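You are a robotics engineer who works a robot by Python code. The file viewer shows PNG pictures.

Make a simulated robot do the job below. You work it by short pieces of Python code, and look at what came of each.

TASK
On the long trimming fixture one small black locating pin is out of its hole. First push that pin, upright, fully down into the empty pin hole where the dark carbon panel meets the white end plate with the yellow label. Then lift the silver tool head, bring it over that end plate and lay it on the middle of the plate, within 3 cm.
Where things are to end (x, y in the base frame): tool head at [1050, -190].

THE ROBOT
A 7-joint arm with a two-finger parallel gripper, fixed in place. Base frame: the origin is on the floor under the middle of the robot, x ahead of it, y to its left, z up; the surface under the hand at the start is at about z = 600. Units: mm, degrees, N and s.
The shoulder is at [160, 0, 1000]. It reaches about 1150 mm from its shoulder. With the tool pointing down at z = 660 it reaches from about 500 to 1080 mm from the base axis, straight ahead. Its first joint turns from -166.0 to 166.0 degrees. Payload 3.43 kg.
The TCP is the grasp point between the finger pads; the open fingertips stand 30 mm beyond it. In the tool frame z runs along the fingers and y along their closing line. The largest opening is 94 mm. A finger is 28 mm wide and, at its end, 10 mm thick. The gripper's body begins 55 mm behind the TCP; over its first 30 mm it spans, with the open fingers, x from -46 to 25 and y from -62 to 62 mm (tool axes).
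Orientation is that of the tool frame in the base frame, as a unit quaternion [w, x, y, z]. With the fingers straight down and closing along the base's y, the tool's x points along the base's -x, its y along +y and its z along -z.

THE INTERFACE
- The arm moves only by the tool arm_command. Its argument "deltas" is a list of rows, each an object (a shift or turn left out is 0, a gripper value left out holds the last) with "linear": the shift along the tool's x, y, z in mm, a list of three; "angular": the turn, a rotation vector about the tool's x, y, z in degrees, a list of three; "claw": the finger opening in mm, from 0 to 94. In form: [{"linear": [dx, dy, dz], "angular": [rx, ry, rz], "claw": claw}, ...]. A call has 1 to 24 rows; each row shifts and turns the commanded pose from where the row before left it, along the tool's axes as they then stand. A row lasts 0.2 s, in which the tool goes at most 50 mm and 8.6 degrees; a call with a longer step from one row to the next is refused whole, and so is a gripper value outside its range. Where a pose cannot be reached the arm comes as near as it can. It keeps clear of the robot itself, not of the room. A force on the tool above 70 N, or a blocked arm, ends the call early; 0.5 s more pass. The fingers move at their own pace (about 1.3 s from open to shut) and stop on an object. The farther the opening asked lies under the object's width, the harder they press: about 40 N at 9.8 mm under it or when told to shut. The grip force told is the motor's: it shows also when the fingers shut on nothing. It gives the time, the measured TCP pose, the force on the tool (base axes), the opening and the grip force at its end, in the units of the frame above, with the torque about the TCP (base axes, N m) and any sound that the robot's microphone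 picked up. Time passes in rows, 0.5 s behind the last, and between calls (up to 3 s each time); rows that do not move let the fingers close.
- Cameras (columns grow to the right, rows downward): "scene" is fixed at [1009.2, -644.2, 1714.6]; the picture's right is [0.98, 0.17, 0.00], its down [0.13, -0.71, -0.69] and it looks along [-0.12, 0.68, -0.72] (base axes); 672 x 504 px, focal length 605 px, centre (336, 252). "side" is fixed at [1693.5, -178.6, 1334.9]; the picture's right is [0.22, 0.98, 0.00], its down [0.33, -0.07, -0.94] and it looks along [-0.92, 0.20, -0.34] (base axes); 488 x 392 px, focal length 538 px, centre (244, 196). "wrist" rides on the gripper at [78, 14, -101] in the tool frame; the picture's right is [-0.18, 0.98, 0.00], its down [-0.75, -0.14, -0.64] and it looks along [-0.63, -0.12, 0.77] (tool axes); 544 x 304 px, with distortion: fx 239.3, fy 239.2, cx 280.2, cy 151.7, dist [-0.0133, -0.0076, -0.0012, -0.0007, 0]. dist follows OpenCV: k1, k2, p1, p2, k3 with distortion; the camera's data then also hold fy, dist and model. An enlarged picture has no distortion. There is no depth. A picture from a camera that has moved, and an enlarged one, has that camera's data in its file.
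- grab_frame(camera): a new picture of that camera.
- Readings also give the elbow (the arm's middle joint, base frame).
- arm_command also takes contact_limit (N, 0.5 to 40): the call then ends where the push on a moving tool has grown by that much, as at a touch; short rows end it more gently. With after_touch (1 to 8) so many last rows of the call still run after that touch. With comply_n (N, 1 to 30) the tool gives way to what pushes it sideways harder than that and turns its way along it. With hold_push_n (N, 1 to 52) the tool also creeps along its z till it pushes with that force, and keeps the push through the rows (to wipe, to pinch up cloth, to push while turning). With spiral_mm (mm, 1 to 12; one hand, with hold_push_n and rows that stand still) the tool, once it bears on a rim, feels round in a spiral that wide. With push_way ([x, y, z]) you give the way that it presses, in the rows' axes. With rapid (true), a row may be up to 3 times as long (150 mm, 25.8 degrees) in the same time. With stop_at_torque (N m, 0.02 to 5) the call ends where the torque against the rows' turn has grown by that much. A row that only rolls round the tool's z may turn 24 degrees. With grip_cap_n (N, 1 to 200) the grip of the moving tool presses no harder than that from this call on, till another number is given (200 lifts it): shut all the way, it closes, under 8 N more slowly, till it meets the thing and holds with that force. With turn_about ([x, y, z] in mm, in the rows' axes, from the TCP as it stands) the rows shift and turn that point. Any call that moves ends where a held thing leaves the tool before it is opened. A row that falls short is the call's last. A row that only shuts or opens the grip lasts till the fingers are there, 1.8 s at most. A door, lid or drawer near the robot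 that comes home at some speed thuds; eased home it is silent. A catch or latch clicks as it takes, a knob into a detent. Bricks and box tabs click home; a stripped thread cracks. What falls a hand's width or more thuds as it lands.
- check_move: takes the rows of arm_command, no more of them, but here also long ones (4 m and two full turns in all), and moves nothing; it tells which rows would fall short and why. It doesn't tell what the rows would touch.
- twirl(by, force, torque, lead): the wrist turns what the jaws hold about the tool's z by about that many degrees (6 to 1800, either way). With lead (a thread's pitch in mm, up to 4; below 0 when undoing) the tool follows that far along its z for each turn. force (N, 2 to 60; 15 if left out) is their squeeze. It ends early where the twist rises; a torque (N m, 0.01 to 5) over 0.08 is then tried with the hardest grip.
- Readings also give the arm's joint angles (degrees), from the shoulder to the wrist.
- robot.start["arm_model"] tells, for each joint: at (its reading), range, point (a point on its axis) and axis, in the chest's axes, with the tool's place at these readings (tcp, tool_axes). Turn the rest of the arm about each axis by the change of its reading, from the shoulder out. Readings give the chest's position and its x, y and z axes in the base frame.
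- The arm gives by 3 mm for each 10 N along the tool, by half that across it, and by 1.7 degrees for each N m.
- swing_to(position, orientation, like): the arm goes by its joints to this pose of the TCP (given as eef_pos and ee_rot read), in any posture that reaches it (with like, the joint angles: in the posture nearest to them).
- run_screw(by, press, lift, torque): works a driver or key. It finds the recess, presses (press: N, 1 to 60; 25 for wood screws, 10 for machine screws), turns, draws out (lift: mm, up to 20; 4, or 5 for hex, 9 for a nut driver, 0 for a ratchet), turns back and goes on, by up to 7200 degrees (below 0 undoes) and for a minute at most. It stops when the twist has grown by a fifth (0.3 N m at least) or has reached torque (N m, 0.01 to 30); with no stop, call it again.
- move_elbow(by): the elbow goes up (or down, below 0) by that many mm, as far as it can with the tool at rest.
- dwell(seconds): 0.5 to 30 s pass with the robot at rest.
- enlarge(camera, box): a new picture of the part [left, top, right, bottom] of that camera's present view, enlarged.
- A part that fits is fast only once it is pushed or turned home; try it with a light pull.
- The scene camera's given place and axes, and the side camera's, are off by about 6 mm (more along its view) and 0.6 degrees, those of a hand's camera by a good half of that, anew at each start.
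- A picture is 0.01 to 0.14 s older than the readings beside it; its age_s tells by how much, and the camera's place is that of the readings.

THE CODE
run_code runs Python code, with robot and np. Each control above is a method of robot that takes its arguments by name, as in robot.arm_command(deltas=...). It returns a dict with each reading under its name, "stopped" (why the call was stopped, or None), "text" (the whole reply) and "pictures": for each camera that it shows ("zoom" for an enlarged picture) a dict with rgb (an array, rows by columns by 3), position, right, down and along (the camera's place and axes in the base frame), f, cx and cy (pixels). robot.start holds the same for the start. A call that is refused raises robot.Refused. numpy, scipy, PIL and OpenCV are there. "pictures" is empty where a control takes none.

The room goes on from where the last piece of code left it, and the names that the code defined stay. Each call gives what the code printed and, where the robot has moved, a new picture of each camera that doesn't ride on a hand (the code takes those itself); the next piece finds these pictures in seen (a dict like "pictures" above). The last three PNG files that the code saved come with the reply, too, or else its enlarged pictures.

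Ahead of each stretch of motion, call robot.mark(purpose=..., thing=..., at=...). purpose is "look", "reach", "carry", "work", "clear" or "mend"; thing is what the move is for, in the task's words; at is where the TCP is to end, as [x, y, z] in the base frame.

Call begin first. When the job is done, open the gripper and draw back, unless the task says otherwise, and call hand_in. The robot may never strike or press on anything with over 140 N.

Request:
begin()

```text
The code runs in /workdir/runs/start0.
time_s: 0.0
eef_pos: [540.2, 258.9, 1203.2]
ee_rot: [0.0, 0.0, 1.0, -0.001]
force: [0.3, -0.1, -0.5]
ft_torque: [0.02, 0.01, 0.03]
finger_gap: 93.9
finger_force: 0.1
joint angles: [-33.7, -2.1, 0.5, 109.3, 0.0, 72.8, 34.2]
elbow: [179.9, 13.3, 1499.0]
chest position: [161.9, -1.8, 999.2]
chest axes: [[1.0, 0.0, -0.0004], [0.0, 1.0, 0.0], [0.0004, 0.0, 1.0]]
at 0 s; pictures: scene, side
```

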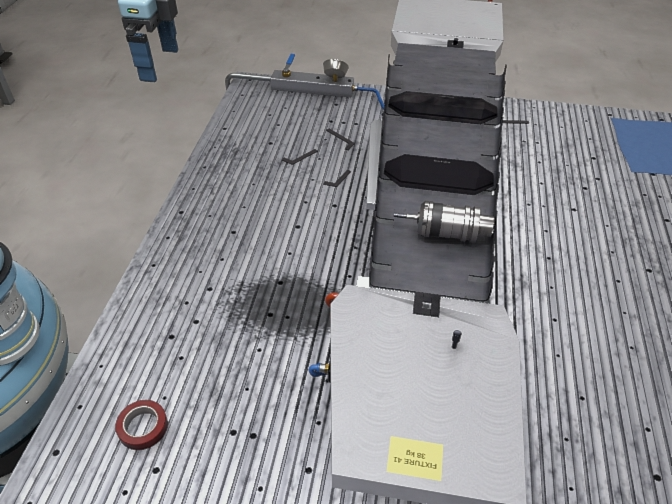

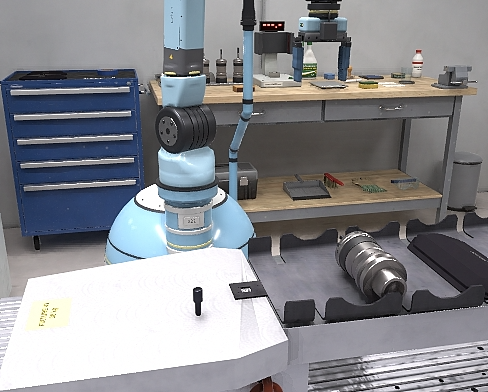

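```python
from PIL import Image
import json
print({k:(v if k!='pictures' else None) for k,v in robot.start.items()})
for k,p in robot.start['pictures'].items():
    print(k,{a:b for a,b in p.items() if a!='rgb'})
Z={}
def zoom(cam,box,name):
    r=robot.enlarge(camera=cam,box=box)
    p=r['pictures']['zoom']
    Image.fromarray(np.array(p['rgb']).astype('uint8')).save(name+'.png')
    Z[name]=p
    print(name,p['rgb'].shape,{a:b for a,b in p.items() if a!='rgb'})
    return p
zoom('scene',[390,275,490,360],'s_pin')
zoom('side',[180,260,280,335],'d_pin')
zoom('scene',[380,175,510,272],'s_head')
```

```text
{'stopped': None, 'text': 'time_s: 0.0\neef_pos: [540.2, 258.9, 1203.2]\nee_rot: [0.0, 0.0, 1.0, -0.001]\nforce: [0.3, -0.1, -0.5]\nft_torque: [0.02, 0.01, 0.03]\nfinger_gap: 93.9\nfinger_force: 0.1\njoint angles: [-33.7, -2.1, 0.5, 109.3, 0.0, 72.8, 34.2]\nelbow: [179.9, 13.3, 1499.0]\nchest position: [161.9, -1.8, 999.2]\nchest axes: [[1.0, 0.0, -0.0004], [0.0, 1.0, 0.0], [0.0004, 0.0, 1.0]]', 'time_s': 0.0, 'eef_pos': [540.2, 258.9, 1203.2], 'ee_rot': [0.0, 0.0, 1.0, -0.001], 'force': [0.3, -0.1, -0.5], 'ft_torque': [0.02, 0.01, 0.03], 'finger_gap': 93.9, 'finger_force': 0.1, 'joint angles': [-33.7, -2.1, 0.5, 109.3, 0.0, 72.8, 34.2], 'elbow': [179.9, 13.3, 1499.0], 'chest position': [161.9, -1.8, 999.2], 'chest axes': [[1.0, 0.0, -0.0004], [0.0, 1.0, 0.0], [0.0004, 0.0, 1.0]], 'pictures': None, 'arm_model': {'at': [-33.74, -2.11, 0.48, 109.29, 0.02, 72.83, 34.21], 'range': [[-164.0, 164.0], [-84.0, 118.0], [-147.0, 147.0], [2.0, 147.0], [-164.0, 164.0], [-115.0, 115.0], [-172.0, 172.0]], 'point': [[-0.4, 0.0, -158.5], [-0.4, 0.0, 1.5], [-5.1, -3.1, 150.9], [19.5, 13.8, 501.0], [141.7, 96.9, 500.2], [379.1, 258.3, 411.6], [379.1, 258.3, 341.6]], 'axis': [[0.0004, 0.0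, -1.0], [-0.5554, 0.8316, -0.0002], [-0.0311, -0.0205, 0.9993], [-0.5623, 0.8269, -0.0005], [0.7902, 0.5371, -0.295], [-0.5622, 0.827, -0.0002], [0.0004, 0.0, -1.0]], 'slides': [False, False, False, False, False, False, False], 'tcp': [379.1, 258.3, 206.6], 'tool_axes': [[-1.0, 0.0001, -0.0004], [0.0001, 1.0, 0.0], [0.0004, 0.0, -1.0]]}}
scene {'position': array([1009.2, -644.2, 1714.6]), 'right': array([0.9846, 0.175 , 0.    ]), 'down': array([ 0.1265, -0.7113, -0.6914]), 'along': array([-0.121 ,  0.6807, -0.7225]), 'f': 604.9, 'cx': 336.0, 'cy': 252.0, 'age_s': 0.085}
wrist {'position': array([ 464.1,  273. , 1303.3]), 'right': array([ 0.185 ,  0.9827, -0.    ]), 'down': array([ 0.7538, -0.1419,  0.6417]), 'along': array([ 0.6306, -0.1188, -0.767 ]), 'f': 239.3, 'cx': 280.2, 'cy': 151.7, 'fy': 239.2, 'dist': array([-0.0133, -0.0076, -0.0012, -0.0007,  0.    ]), 'model': 'radial', 'age_s': 0.102}
side {'position': array([1693.5, -178.6, 1334.9]), 'right': array([0.2158, 0.9764, 0.    ]), 'down': array([ 0.3305, -0.073 , -0.941 ]), 'along': array([-0.9188,  0.203 , -0.3385]), 'f': 538.5, 'cx': 244.0, 'cy': 196.0, 'age_s': 0.079}
s_pin (504, 672, 3) {'position': array([1009.2, -644.2, 1714.6]), 'right': array([0.9846, 0.175 , 0.    ]), 'down': array([ 0.1265, -0.7113, -0.6914]), 'along': array([-0.121 ,  0.6807, -0.7225]), 'f': 3586.8, 'cx': -280.7, 'cy': -136.4, 'age_s': 0.085}
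d_pin (392, 488, 3) {'position': array([1693.5, -178.6, 1334.9]), 'right': array([0.2158, 0.9764, 0.    ]), 'down': array([ 0.3305, -0.073 , -0.941 ]), 'along': array([-0.9188,  0.203 , -0.3385]), 'f': 2627.9, 'cx': 312.3, 'cy': -299.3, 'age_s': 0.079}
s_head (504, 672, 3) {'position': array([1009.2, -644.2, 1714.6]), 'right': array([0.9846, 0.175 , 0.    ]), 'down': array([ 0.1265, -0.7113, -0.6914]), 'along': array([-0.121 ,  0.6807, -0.7225]), 'f': 3127.0, 'cx': -227.4, 'cy': 399.3, 'age_s': 0.085}
at 0 s; pictures: s_pin.png, d_pin.png, s_head.png
```

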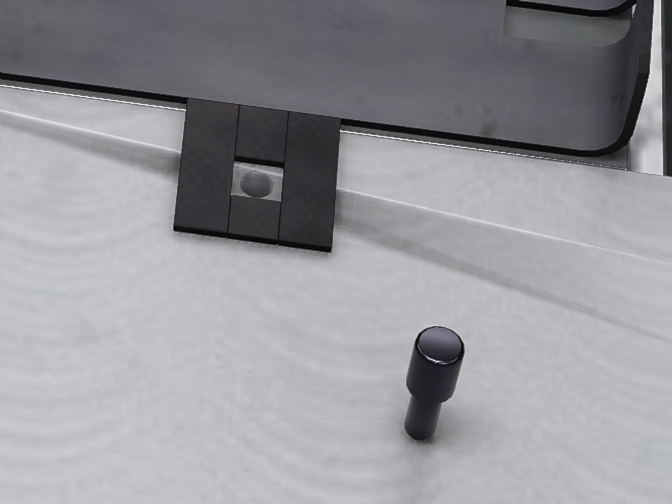

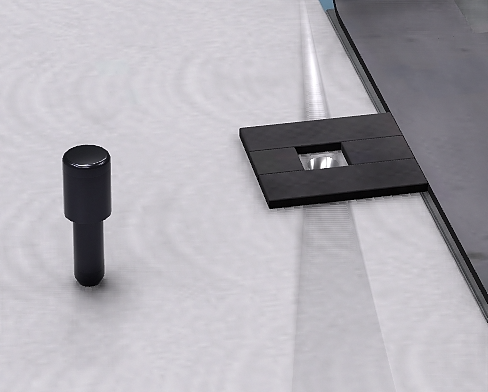

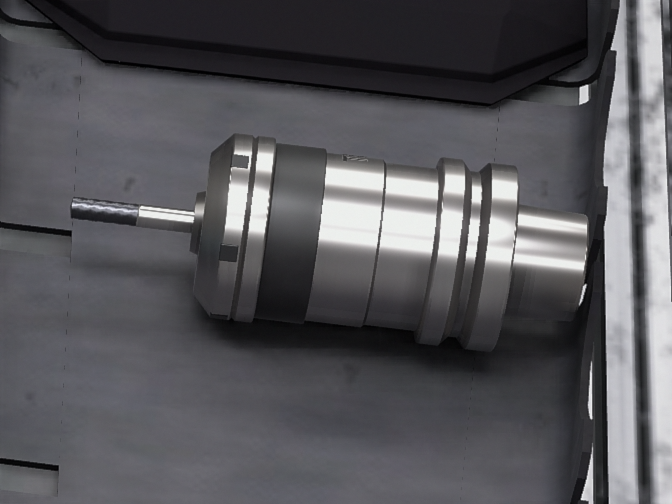

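```python
zoom('side',[320,215,430,315],'d_head')
zoom('scene',[425,25,485,70],'s_far')
w=robot.start['pictures']['wrist']
Image.fromarray(w['rgb']).resize((1088,608)).save('w0.png')
def ray(p,u,v):
    x=(u-p['cx'])/p['f']; y=(v-p['cy'])/p.get('fy',p['f'])
    if 'dist' in p and p['dist'] is not None:
        import cv2
        K=np.array([[p['f'],0,p['cx']],[0,p['fy'],p['cy']],[0,0,1]])
        x,y=cv2.undistortPoints(np.array([[[u,v]]],float),K,np.array(p['dist'],float))[0,0]
    d=np.array(p['right'])*x+np.array(p['down'])*y+np.array(p['along'])
    return np.array(p['position'],float),d/np.linalg.norm(d)
def tri(*rs):
    A=np.zeros((3,3));b=np.zeros(3)
    for o,d in rs:
        M=np.eye(3)-np.outer(d,d);A+=M;b+=M@o
    X=np.linalg.solve(A,b)
    return X.round(1),[round(float(np.linalg.norm(np.cross(X-o,d))),1) for o,d in rs]
def onz(r,z):
    o,d=r;return (o+d*(z-o[2])/d[2]).round(1)
def proj(p,X):
    v=np.array(X)-p['position'];z=v@p['along']
    return np.array([p['cx']+p['f']*(v@p['right'])/z,p['cy']+p.get('fy',p['f'])*(v@p['down'])/z]).round(1)
S,D=Z['s_pin'],Z['d_pin']
print('pin top',tri(ray(S,440,344),ray(D,86,156)))
print('pin bot',tri(ray(S,420,428),ray(D,90,280)))
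print('hole',tri(ray(S,256,184),ray(D,322,163)))
for a,b in [((174,229),(239,128)),((332,249),(269,202)),((341,118),(427,184)),((188,98),(391,113))]:
    print('tab',tri(ray(S,*a),ray(D,*b)))
```

```text
d_head (392, 488, 3) {'position': array([1693.5, -178.6, 1334.9]), 'right': array([0.2158, 0.9764, 0.    ]), 'down': array([ 0.3305, -0.073 , -0.941 ]), 'along': array([-0.9188,  0.203 , -0.3385]), 'f': 2110.9, 'cx': -269.5, 'cy': -74.5, 'age_s': 0.079}
s_far (504, 672, 3) {'position': array([1009.2, -644.2, 1714.6]), 'right': array([0.9846, 0.175 , 0.    ]), 'down': array([ 0.1265, -0.7113, -0.6914]), 'along': array([-0.121 ,  0.6807, -0.7225]), 'f': 6775.1, 'cx': -996.8, 'cy': 2542.4, 'age_s': 0.085}
pin top (array([1092.7, -102.5,  995.8]), [4.6, 4.6])
pin bot (array([1093.1, -102.3,  959.2]), [5.0, 5.0])
hole (array([1046.2,  -29.6,  958.6]), [4.4, 4.4])
tab (array([1025.8,  -50.1,  961. ]), [4.0, 4.0])
tab (array([1067.4,  -49.4,  960.6]), [4.3, 4.3])
tab (array([1067.1,   -4.1,  960.5]), [4.3, 4.3])
tab (array([1025.5,   -4.2,  960.6]), [4.2, 4.2])
at 0 s; pictures: d_head.png, s_far.png, w0.png
```

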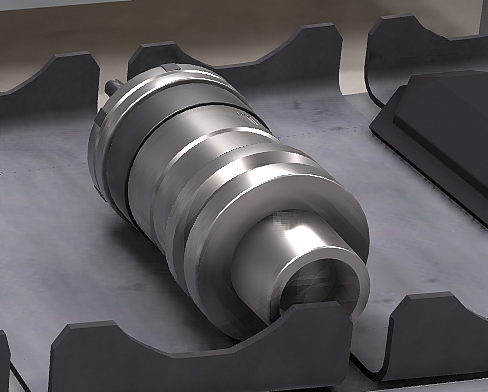

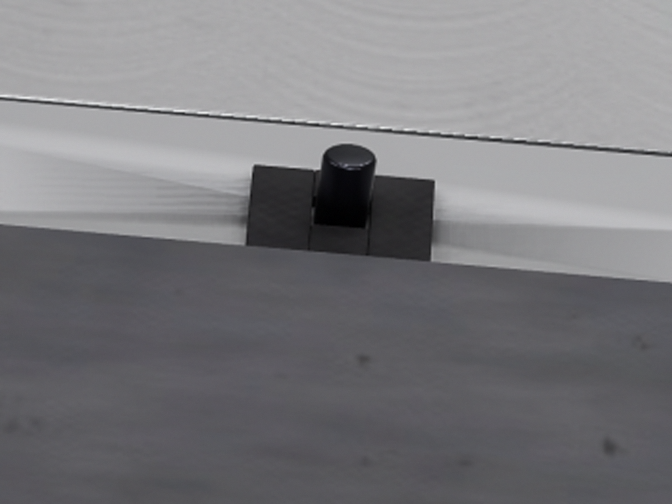

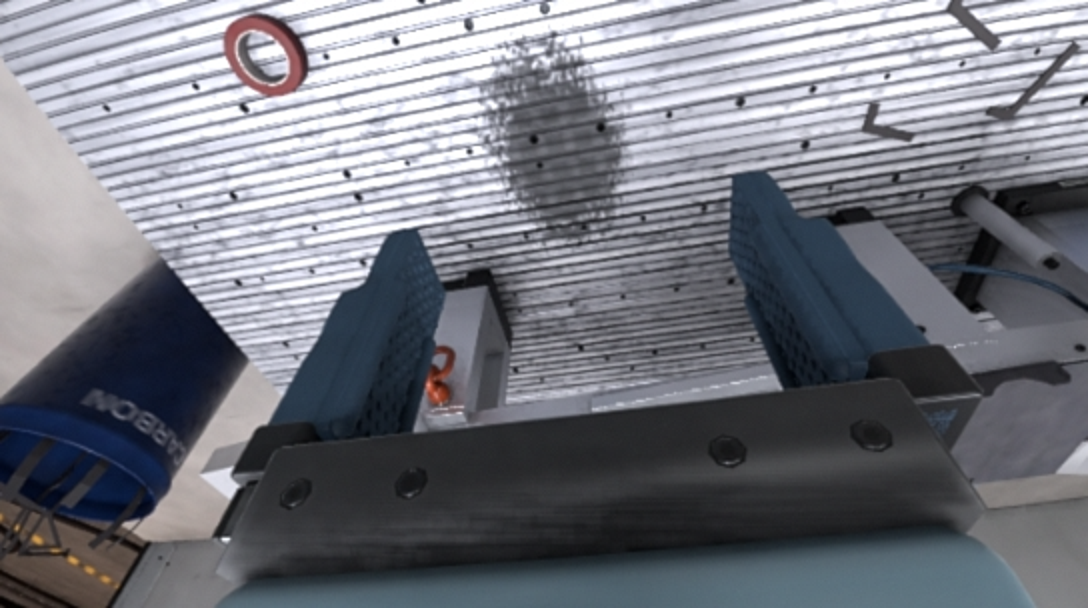

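```python
zoom('side',[280,10,370,90],'d_grip')
zoom('scene',[95,0,207,90],'s_grip')
zoom('side',[0,230,300,392],'d_plate')
P=np.array([540.2,258.9,1203.2])
for n in ['d_grip','s_grip']:
    for sy in (-47,47):
        print(n,sy,[proj(Z[n],P+[sx,sy,-30]) for sx in (-14,0,14)])
```

```text
d_grip (392, 488, 3) {'position': array([1693.5, -178.6, 1334.9]), 'right': array([0.2158, 0.9764, 0.    ]), 'down': array([ 0.3305, -0.073 , -0.941 ]), 'along': array([-0.9188,  0.203 , -0.3385]), 'f': 2638.7, 'cx': -152.9, 'cy': 911.4, 'age_s': 0.079}
s_grip (504, 672, 3) {'position': array([1009.2, -644.2, 1714.6]), 'right': array([0.9846, 0.175 , 0.    ]), 'down': array([ 0.1265, -0.7113, -0.6914]), 'along': array([-0.121 ,  0.6807, -0.7225]), 'f': 3387.5, 'cx': 1372.0, 'cy': 1411.2, 'age_s': 0.085}
d_plate (392, 488, 3) {'position': array([1693.5, -178.6, 1334.9]), 'right': array([0.2158, 0.9764, 0.    ]), 'down': array([ 0.3305, -0.073 , -0.941 ]), 'along': array([-0.9188,  0.203 , -0.3385]), 'f': 876.0, 'cx': 396.9, 'cy': 73.2, 'age_s': 0.079}
d_grip -47 [array([130.1, 338.1]), array([139.8, 342.1]), array([149.7, 346.3])]
d_grip 47 [array([323.3, 332.2]), array([334.9, 336.2]), array([346.8, 340.2])]
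s_grip -47 [array([303.1, 440.8]), array([346.7, 445.1]), array([390.4, 449.3])]
s_grip 47 [array([416.3, 290.9]), array([457.5, 294.6]), array([498.8, 298.4])]
at 0 s; pictures: d_grip.png, s_grip.png, d_plate.png
```

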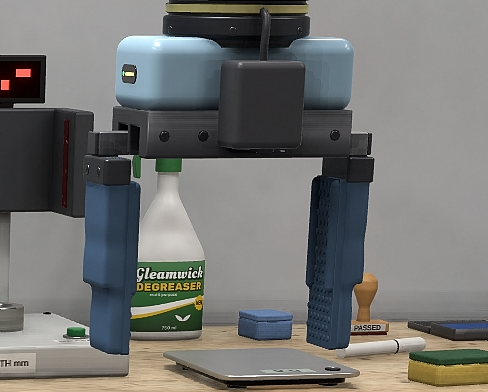

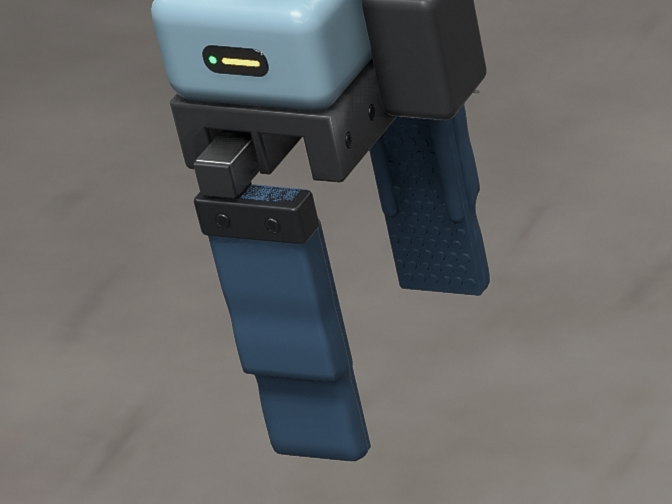

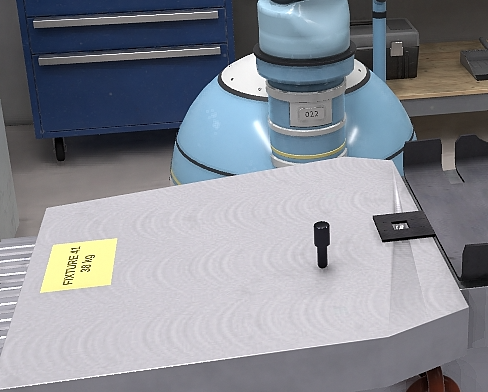

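```python
from scipy.spatial.transform import Rotation as Rot, Slerp
def q2R(q): return Rot.from_quat([q[1],q[2],q[3],q[0]])
def Rt(tilt,yaw=0):
    t=np.radians(tilt)
    M=np.array([[-np.cos(t),0,-np.sin(t)],[0,1,0],[np.sin(t),0,-np.cos(t)]]).T
    return Rot.from_euler('z',yaw,degrees=True)*Rot.from_matrix(M)
cur={'p':np.array(robot.start['eef_pos']),'R':q2R(robot.start['ee_rot'])}
def rows_from(poses,claws=None,p0=None,R0=None):
    p=cur['p'] if p0 is None else p0; R=cur['R'] if R0 is None else R0
    rows=[]
    for i,(q,Q) in enumerate(poses):
        r={'linear':[float(x) for x in R.inv().apply(q-p)],'angular':[float(x) for x in (R.inv()*Q).as_rotvec(degrees=True)]}
        if claws is not None and claws[i] is not None: r['claw']=float(claws[i])
        rows.append(r);p,R=q,Q
    return rows
def ease(n):
    t=np.arange(1,n+1)/n
    return 0.5*(0.5-0.5*np.cos(np.pi*t))+0.5*(t*t*(3-2*t)) if n>2 else t
def bez(ctrl,R1,n,s=None):
    from scipy.special import comb
    c=np.array([cur['p']]+list(ctrl),float);k=len(c)-1
    tt=np.linspace(0,1,400)
    B=sum(comb(k,i)*((1-tt)**(k-i)*tt**i)[:,None]*c[i] for i in range(k+1))
    L=np.r_[0,np.cumsum(np.linalg.norm(np.diff(B,axis=0),axis=1))]
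    s=ease(n) if s is None else s
    sl=Slerp([0,1],Rot.concatenate([cur['R'],R1]))
    return [(np.array([np.interp(x*L[-1],L,B[:,j]) for j in range(3)]),sl(min(x,1))) for x in s]
def show(r):
    print({k:r[k] for k in ['time_s','eef_pos','ee_rot','force','ft_torque','finger_gap','finger_force','joint angles','stopped'] if k in r})
H,E=Z['s_head'],Z['d_head']
print('head bit tip',tri(ray(H,71,208),ray(E,111,86)))
print('head shank end',tri(ray(H,583,268),ray(E,320,295)))
sc=robot.start['pictures']['scene']
for uv in [(332,473),(526,495),(331,305),(345,286),(507,308),(522,340)]: print(uv,onz(ray(sc,*uv),959))
R15=Rt(15)
tip=np.array([1093+4,-102,996+28.])
goal=tip-30*R15.apply([0,0,1])
poses=bez([[820,60,1190],[1060,-95,1130],goal],R15,24)
rows=rows_from(poses,[36]*24)
print(goal,max(np.linalg.norm(r['linear']) for r in rows))
print(robot.check_move(deltas=rows)['text'])
```

```text
head bit tip (array([972.5, 138.5, 991.6]), [3.3, 3.3])
head shank end (array([1143.5,  140.9,  991.1]), [2.4, 2.4])
(332, 473) [ 946.2 -319.   959. ]
(526, 495) [1189.8 -304.3  959. ]
(331, 305) [895.3 -48.9 959. ]
(345, 286) [910.7  -5.7 959. ]
(507, 308) [1171.6   -6.   959. ]
(522, 340) [1192.9  -64.9  959. ]
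[1089.23542865 -102.         1052.97777479] 43.97745506071434
every row is in reach
at 0 s; pictures: scene, side
```

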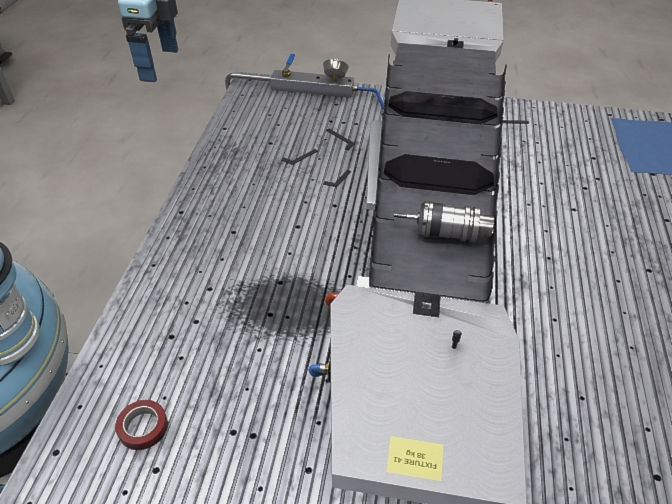

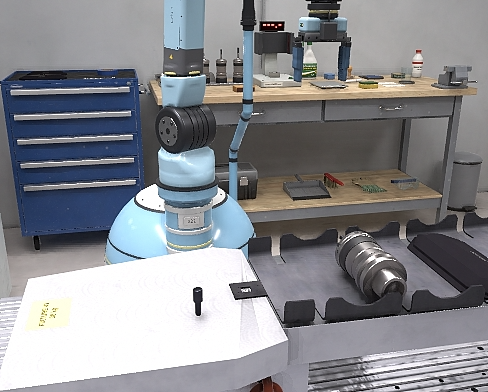

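```python
zoom('side',[186,268,267,333],'d_pin0')
robot.mark(purpose='reach',thing='black locating pin',at=[float(x) for x in goal])
r=robot.arm_command(deltas=rows);show(r)
cur['p'],cur['R']=poses[-1]
r1=r
zoom('side',[160,235,270,323],'d1')
zoom('scene',[405,270,517,354],'s1')
w=robot.grab_frame(camera='wrist')['pictures']['wrist'];Z['w1']=w
Image.fromarray(w['rgb']).resize((1088,608),Image.LANCZOS).save('w1.png')
```

```text
d_pin0 (392, 488, 3) {'position': array([1693.5, -178.6, 1334.9]), 'right': array([0.2158, 0.9764, 0.    ]), 'down': array([ 0.3305, -0.073 , -0.941 ]), 'along': array([-0.9188,  0.203 , -0.3385]), 'f': 3244.3, 'cx': 349.4, 'cy': -433.6, 'age_s': 0.079}
{'time_s': 5.8, 'eef_pos': [1087.6, -101.6, 1054.1], 'ee_rot': [0.13, -0.001, 0.992, -0.001], 'force': [-0.1, -0.9, -0.4], 'ft_torque': [0.07, 0.02, -0.01], 'finger_gap': 35.3, 'finger_force': 0.0, 'joint angles': [3.8, 56.0, -8.7, 38.4, 9.7, 71.2, -9.9], 'stopped': None}
d1 (392, 488, 3) {'position': array([1693.5, -178.6, 1334.9]), 'right': array([0.2158, 0.9764, 0.    ]), 'down': array([ 0.3305, -0.073 , -0.941 ]), 'along': array([-0.9188,  0.203 , -0.3385]), 'f': 2389.0, 'cx': 372.7, 'cy': -172.2, 'age_s': 0.091}
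s1 (504, 672, 3) {'position': array([1009.2, -644.2, 1714.6]), 'right': array([0.9846, 0.175 , 0.    ]), 'down': array([ 0.1265, -0.7113, -0.6914]), 'along': array([-0.121 ,  0.6807, -0.7225]), 'f': 3629.5, 'cx': -414.0, 'cy': -108.0, 'age_s': 0.097}
at 6 s; pictures: scene, side, d1.png, s1.png, w1.png
```

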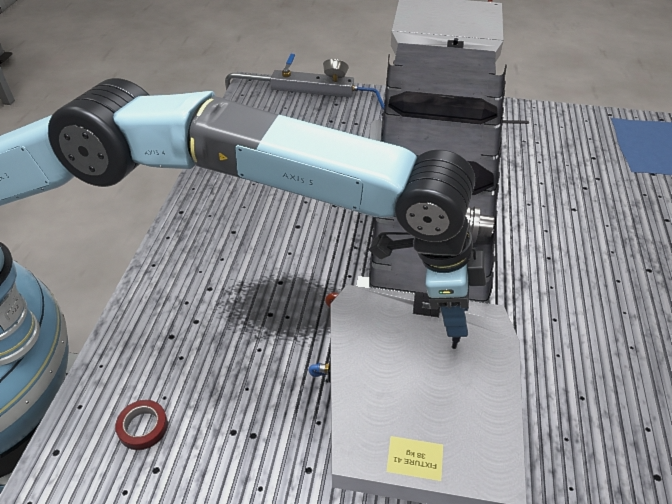

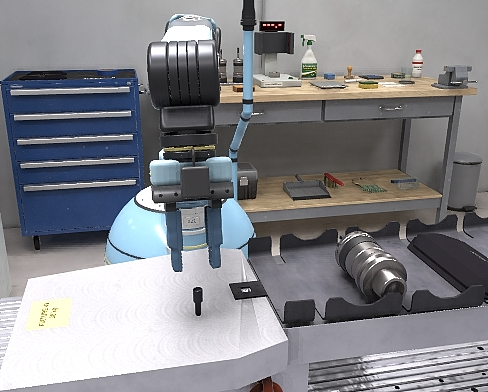

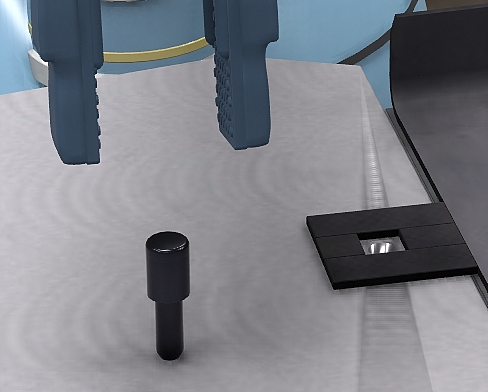

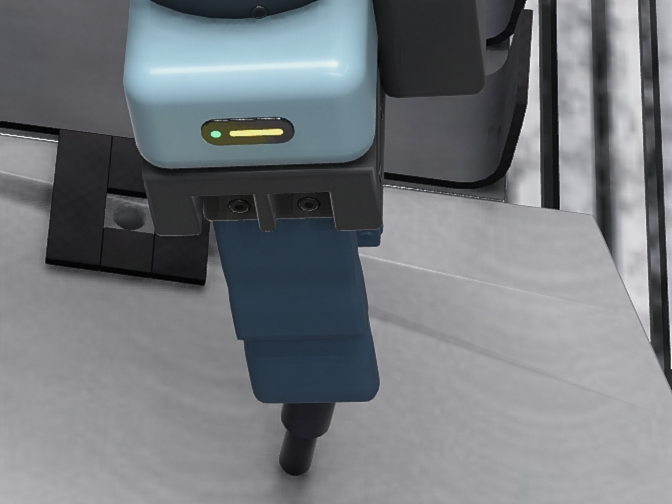

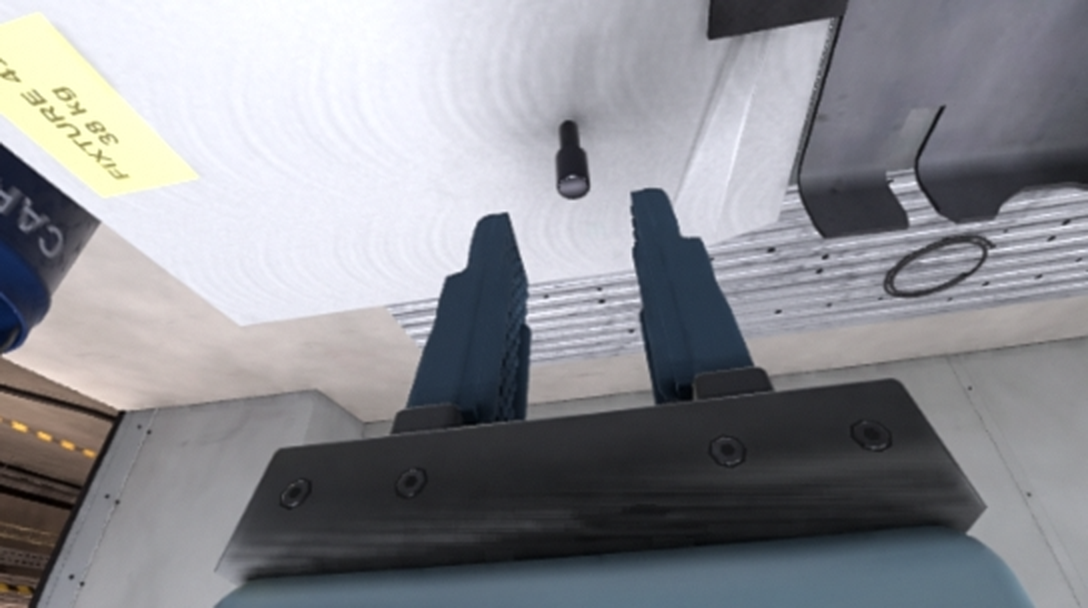

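```python
import cv2
def pose(r): return np.array(r['eef_pos']),q2R(r['ee_rot'])
def projf(p,X):
    v=np.array(X)-p['position'];z=v@p['along']
    return np.array([p['cx']+p['f']*(v@p['right'])/z,p['cy']+p.get('fy',p['f'])*(v@p['down'])/z])
def overlay(p,r,name,k=2,off=(0,0),pts=()):
    P,R=pose(r);g=r['finger_gap']/2
    im=cv2.resize(np.array(p['rgb']),None,fx=k,fy=k,interpolation=cv2.INTER_CUBIC)
    im=(255*(im/255.)**0.65).astype('uint8')
    for s in (-1,1):
        c=[(x,s*y,30) for x,y in [(-14,g),(14,g),(14,g+10),(-14,g+10)]]
        uv=[(projf(p,P+R.apply(a))+off) for a in c]
        print(name,s,np.round(uv,1).tolist())
        for i in range(4):
            cv2.line(im,tuple(int(x) for x in uv[i]*k),tuple(int(x) for x in uv[(i+1)%4]*k),(255,0,0),1)
    for X in pts:
        cv2.circle(im,tuple(int(x) for x in (projf(p,X)+off)*k),3,(0,255,0),1)
    Image.fromarray(im).save(name+'.png')
zoom('wrist',[220,45,365,126],'w1z')
zoom('side',[158,245,239,310],'d1z')
overlay(Z['d1z'],r1,'o_d');overlay(Z['s1'],r1,'o_s');overlay(Z['w1z'],r1,'o_w')
```

```text
w1z (307, 544, 3) {'position': array([ 987.8,  -87.3, 1130.2]), 'right': array([0.1755, 0.9834, 0.0462]), 'down': array([ 0.5645, -0.1389,  0.8137]), 'along': array([ 0.8066, -0.1168, -0.5794]), 'f': 894.3, 'cx': 225.3, 'cy': 401.7, 'age_s': 0.081}
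d1z (392, 488, 3) {'position': array([1693.5, -178.6, 1334.9]), 'right': array([0.2158, 0.9764, 0.    ]), 'down': array([ 0.3305, -0.073 , -0.941 ]), 'along': array([-0.9188,  0.203 , -0.3385]), 'f': 3244.3, 'cx': 518.1, 'cy': -295.0, 'age_s': 0.091}
o_d -1 [[179.0, 154.9], [164.5, 126.6], [116.7, 131.3], [129.3, 159.9]]
o_d 1 [[352.1, 137.6], [330.8, 110.3], [377.3, 105.7], [400.4, 132.7]]
o_s -1 [[406.3, 381.6], [284.2, 383.6], [282.4, 418.2], [405.4, 416.5]]
o_s 1 [[409.1, 262.8], [290.4, 265.9], [292.1, 233.7], [409.9, 230.3]]
o_w -1 [[142.2, 347.3], [99.7, 208.0], [39.6, 218.3], [88.4, 355.5]]
o_w 1 [[338.9, 317.2], [320.2, 169.9], [385.0, 158.7], [396.5, 308.4]]
at 6 s; pictures: o_d.png, o_s.png, o_w.png
```

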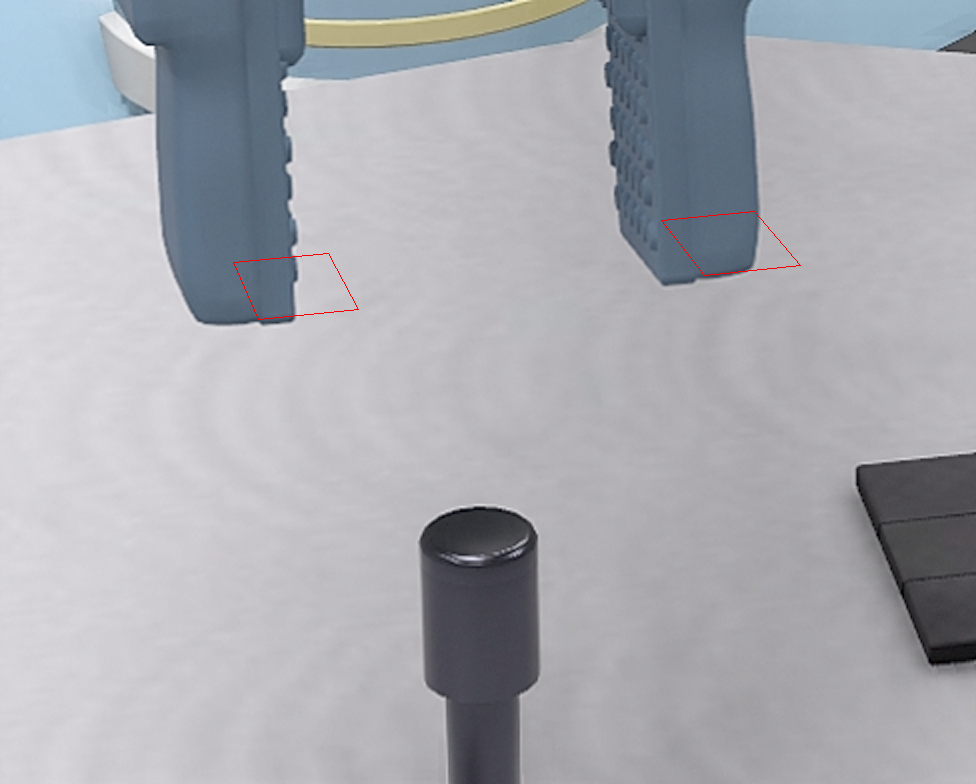

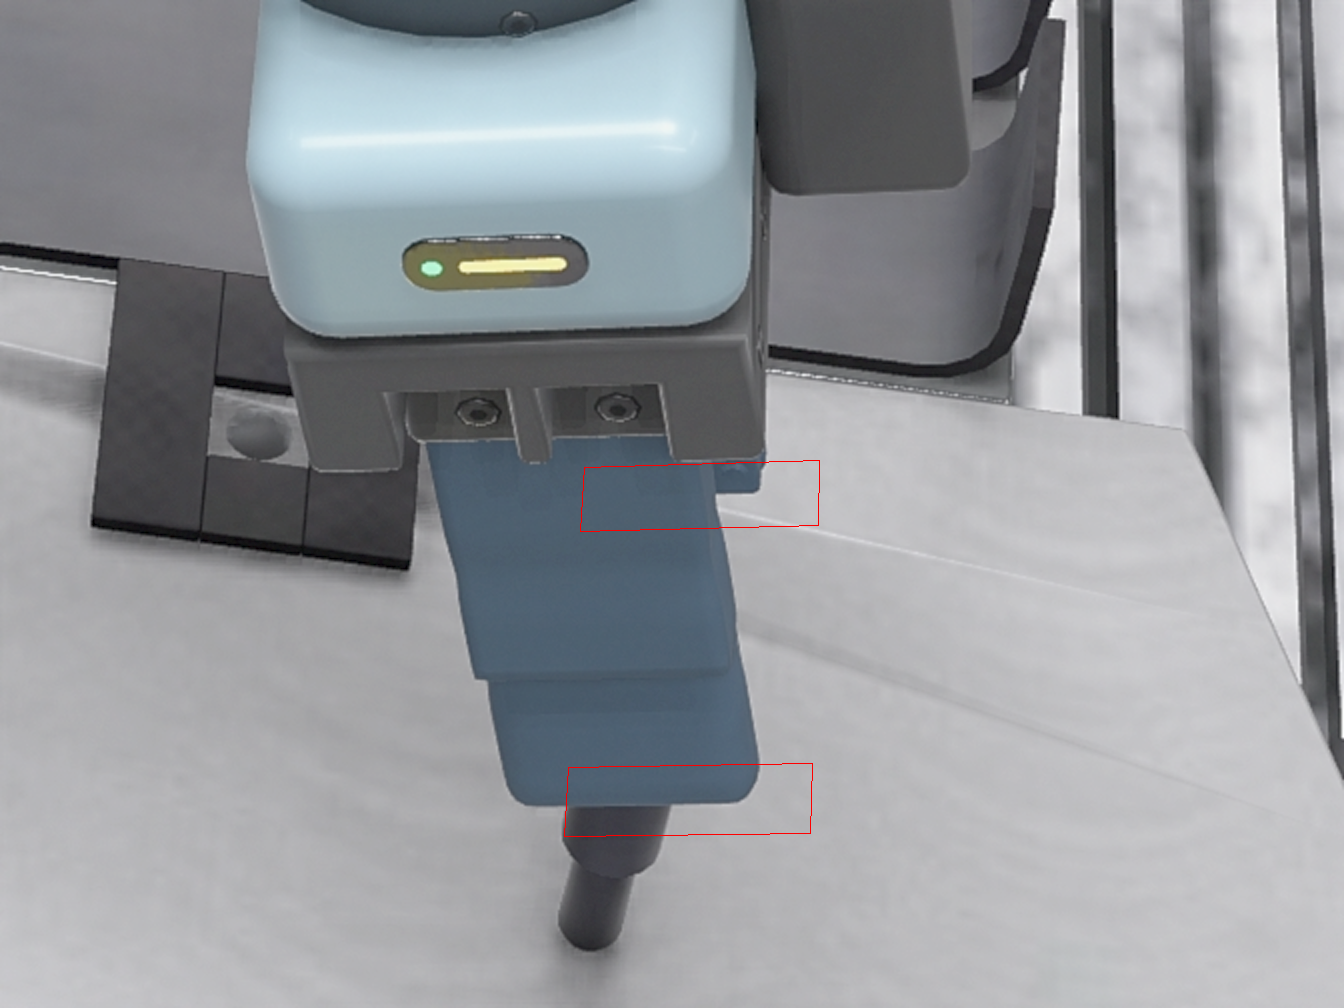

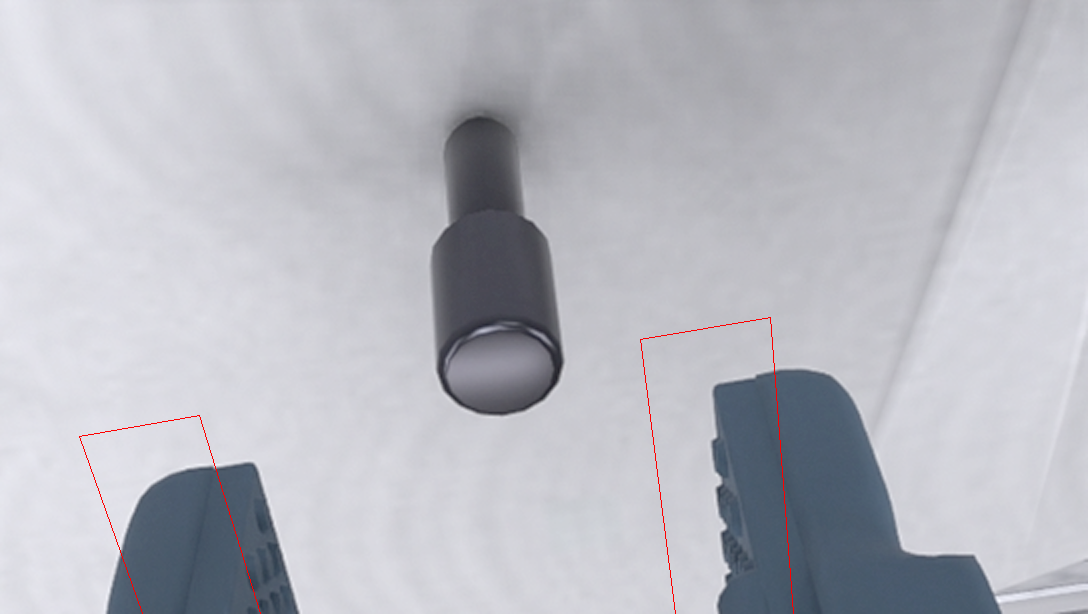

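```python
OFF={'d':np.array([-25.8,5.0])/3244.3,'s':np.array([-27.5,-13])/3629.5,'w':np.array([32.3,22.8])/894.3}
def cray(n,u,v,k=None):
    p=Z[n];o=OFF[k or n[0]]*p['f']
    return ray(p,u-o[0],v-o[1])
def cproj(n,X):
    p=Z[n];return (projf(p,X)+OFF[n[0]]*p['f']).round(1)
top=tri(cray('s_pin',440,344),cray('d1z',239.5,270))
print('top',top, tri(cray('s_pin',440,344),cray('d1z',239.5,270),cray('w1z',250.5,185)))
print('bot',tri(cray('s_pin',420,428),cray('d_pin',90,280)))
print('hole',tri(cray('s_pin',256,184),cray('d_pin',322,163)))
for a,b in [((174,229),(239,128)),((332,249),(269,202)),((341,118),(427,184)),((188,98),(391,113))]:
    print('tab',tri(cray('s_pin',*a),cray('d_pin',*b)))
print(cproj('w1z',top[0]))
for n,box,k in [('s_pin',(215,140,305,220),9),('d_pin',(280,130,365,185),10)]:
    im=Image.fromarray(Z[n]['rgb']).crop(box);im.resize((im.width*k,im.height*k),Image.BICUBIC).save('c_'+n+'.png')
im=Image.fromarray(Z['d_pin0']['rgb']);im.resize((976,784),Image.BICUBIC).point(lambda x:255*(x/255)**.6).save('c3.png')
```

```text
top (array([1098.7, -100.7,  996.2]), [0.6, 0.6]) (array([1098.3, -101.2,  996.1]), [1.1, 0.5, 0.9])
bot (array([1099. , -100.7,  960.4]), [0.7, 0.7])
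hole (array([1052.9,  -28.2,  959.9]), [0.0, 0.0])
tab (array([1032.4,  -48.4,  962.1]), [0.5, 0.5])
tab (array([1073.9,  -48. ,  961.9]), [0.1, 0.1])
tab (array([1073.9,   -3.1,  961.9]), [0.0, 0.0])
tab (array([1032.5,   -2.9,  961.9]), [0.2, 0.2])
[258.1 188.2]
at 6 s; pictures: c_s_pin.png, c_d_pin.png, c3.png
```

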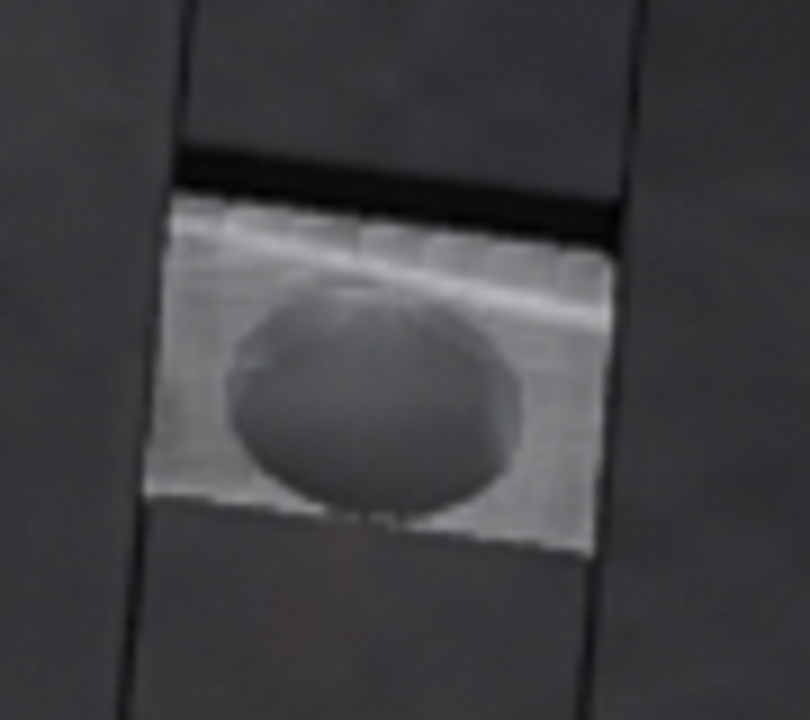

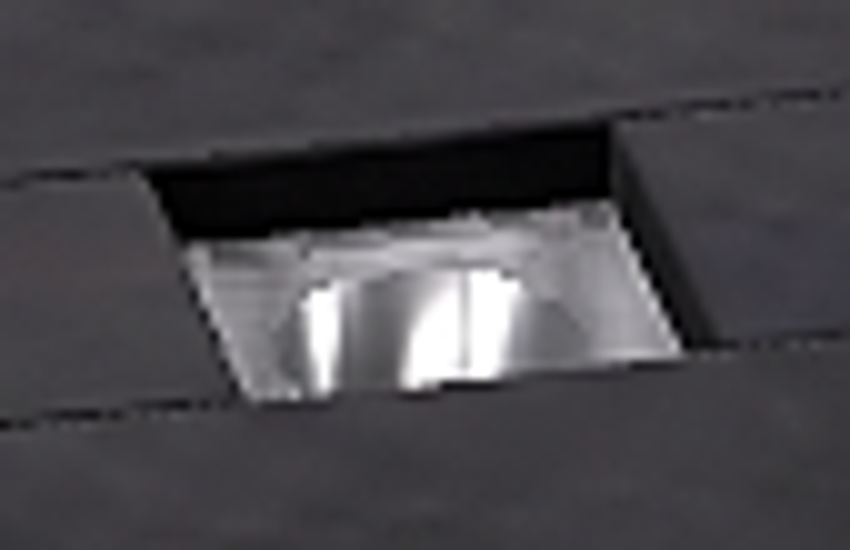

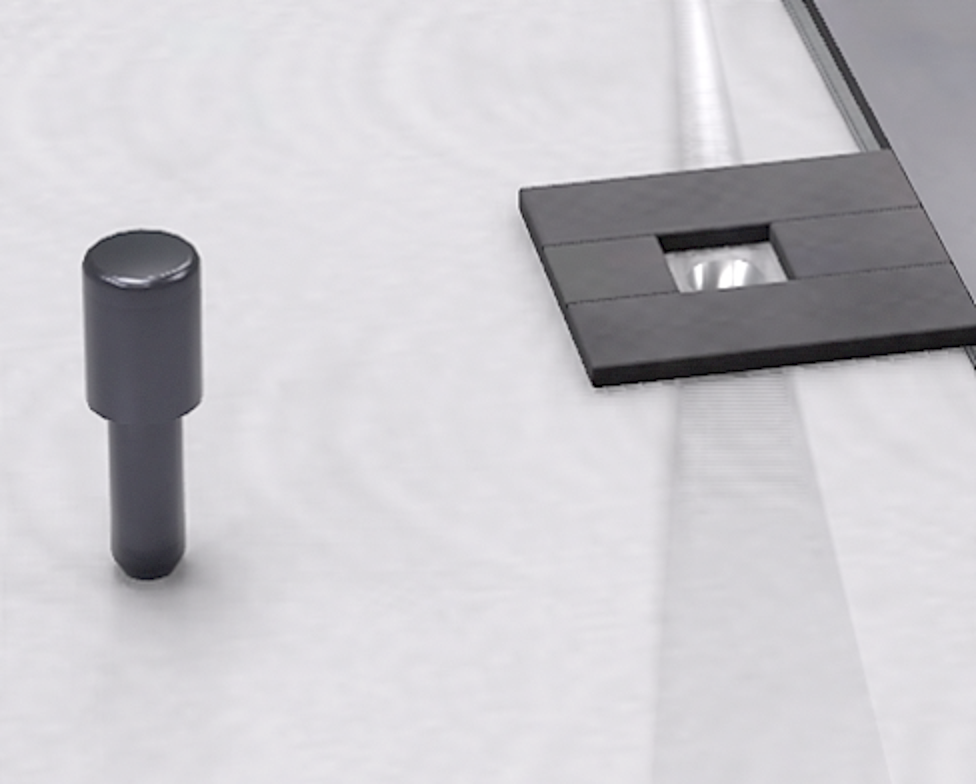

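```python
last=r1
def sync(r):
    global last
    last=r;cur['p']=np.array(r['eef_pos'],float)
sync(r1)
goal=np.array([1101.5,-101,988.2])-30*R15.apply([0,0,1])
poses=bez([goal+[0,0,15],goal],R15,6)
robot.mark(purpose='reach',thing='black locating pin',at=[float(x) for x in goal])
r=robot.arm_command(deltas=rows_from(poses,[24]*6));show(r);sync(r);print(goal)
zoom('side',[160,260,241,325],'d2')
zoom('scene',[405,285,517,369],'s2')
zoom('wrist',[220,65,365,146],'w2')
```

```text
{'time_s': 7.4, 'eef_pos': [1094.9, -102.2, 1016.3], 'ee_rot': [0.129, -0.001, 0.992, -0.001], 'force': [0.8, 0.0, 0.6], 'ft_torque': [0.02, 0.01, -0.01], 'finger_gap': 23.7, 'finger_force': 0.2, 'joint angles': [3.8, 57.8, -8.5, 39.5, 9.7, 68.3, -10.0], 'stopped': None}
[1093.73542865 -101.         1017.17777479]
d2 (392, 488, 3) {'position': array([1693.5, -178.6, 1334.9]), 'right': array([0.2158, 0.9764, 0.    ]), 'down': array([ 0.3305, -0.073 , -0.941 ]), 'along': array([-0.9188,  0.203 , -0.3385]), 'f': 3244.3, 'cx': 506.1, 'cy': -385.4, 'age_s': 0.092}
s2 (504, 672, 3) {'position': array([1009.2, -644.2, 1714.6]), 'right': array([0.9846, 0.175 , 0.    ]), 'down': array([ 0.1265, -0.7113, -0.6914]), 'along': array([-0.121 ,  0.6807, -0.7225]), 'f': 3629.5, 'cx': -414.0, 'cy': -198.0, 'age_s': 0.098}
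w2 (307, 544, 3) {'position': array([ 995.2,  -86.6, 1092.5]), 'right': array([0.1762, 0.9833, 0.0444]), 'down': array([ 0.565 , -0.1379,  0.8135]), 'along': array([ 0.8061, -0.1182, -0.5798]), 'f': 894.9, 'cx': 225.3, 'cy': 326.9, 'age_s': 0.082}
at 7 s; pictures: scene, side, d2.png, s2.png, w2.png
```

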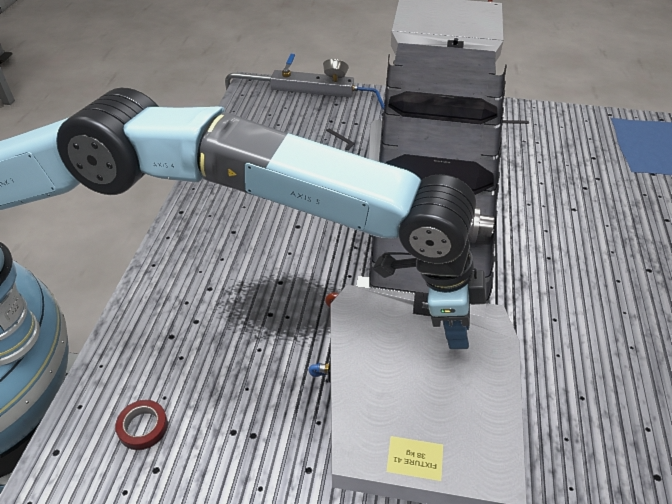

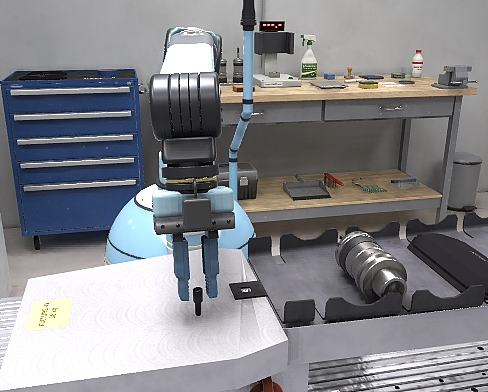

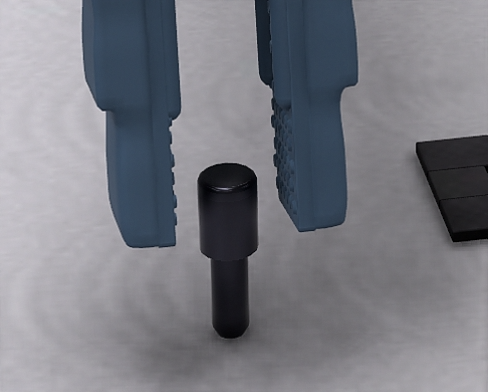

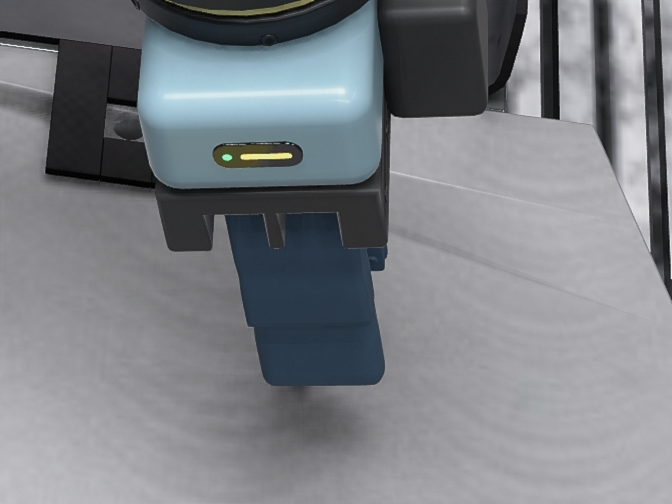

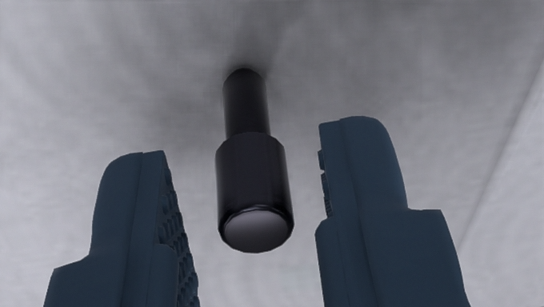

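```python
r2=r
for n in ['d2','s2','w2']:
    overlay(Z[n],r2,'o_'+n,off=OFF[n[0]]*Z[n]['f'],pts=[(1098.5,-101,996.2),(1098.5,-101,959.5)])
```

```text
o_d2 -1 [[177.6, 249.6], [161.7, 214.2], [114.6, 219.3], [128.5, 255.1]]
o_d2 1 [[292.6, 236.7], [272.4, 202.1], [318.6, 197.0], [340.7, 231.3]]
o_s2 -1 [[384.0, 359.2], [266.0, 360.3], [264.4, 394.3], [383.2, 393.6]]
o_s2 1 [[385.7, 280.0], [269.9, 281.7], [271.5, 249.4], [386.5, 247.4]]
o_w2 -1 [[200.4, 290.7], [160.8, 150.2], [100.1, 160.7], [146.1, 298.9]]
o_w2 1 [[332.3, 270.6], [308.6, 124.8], [372.8, 113.7], [389.3, 261.9]]
at 7 s; pictures: o_d2.png, o_s2.png, o_w2.png
```

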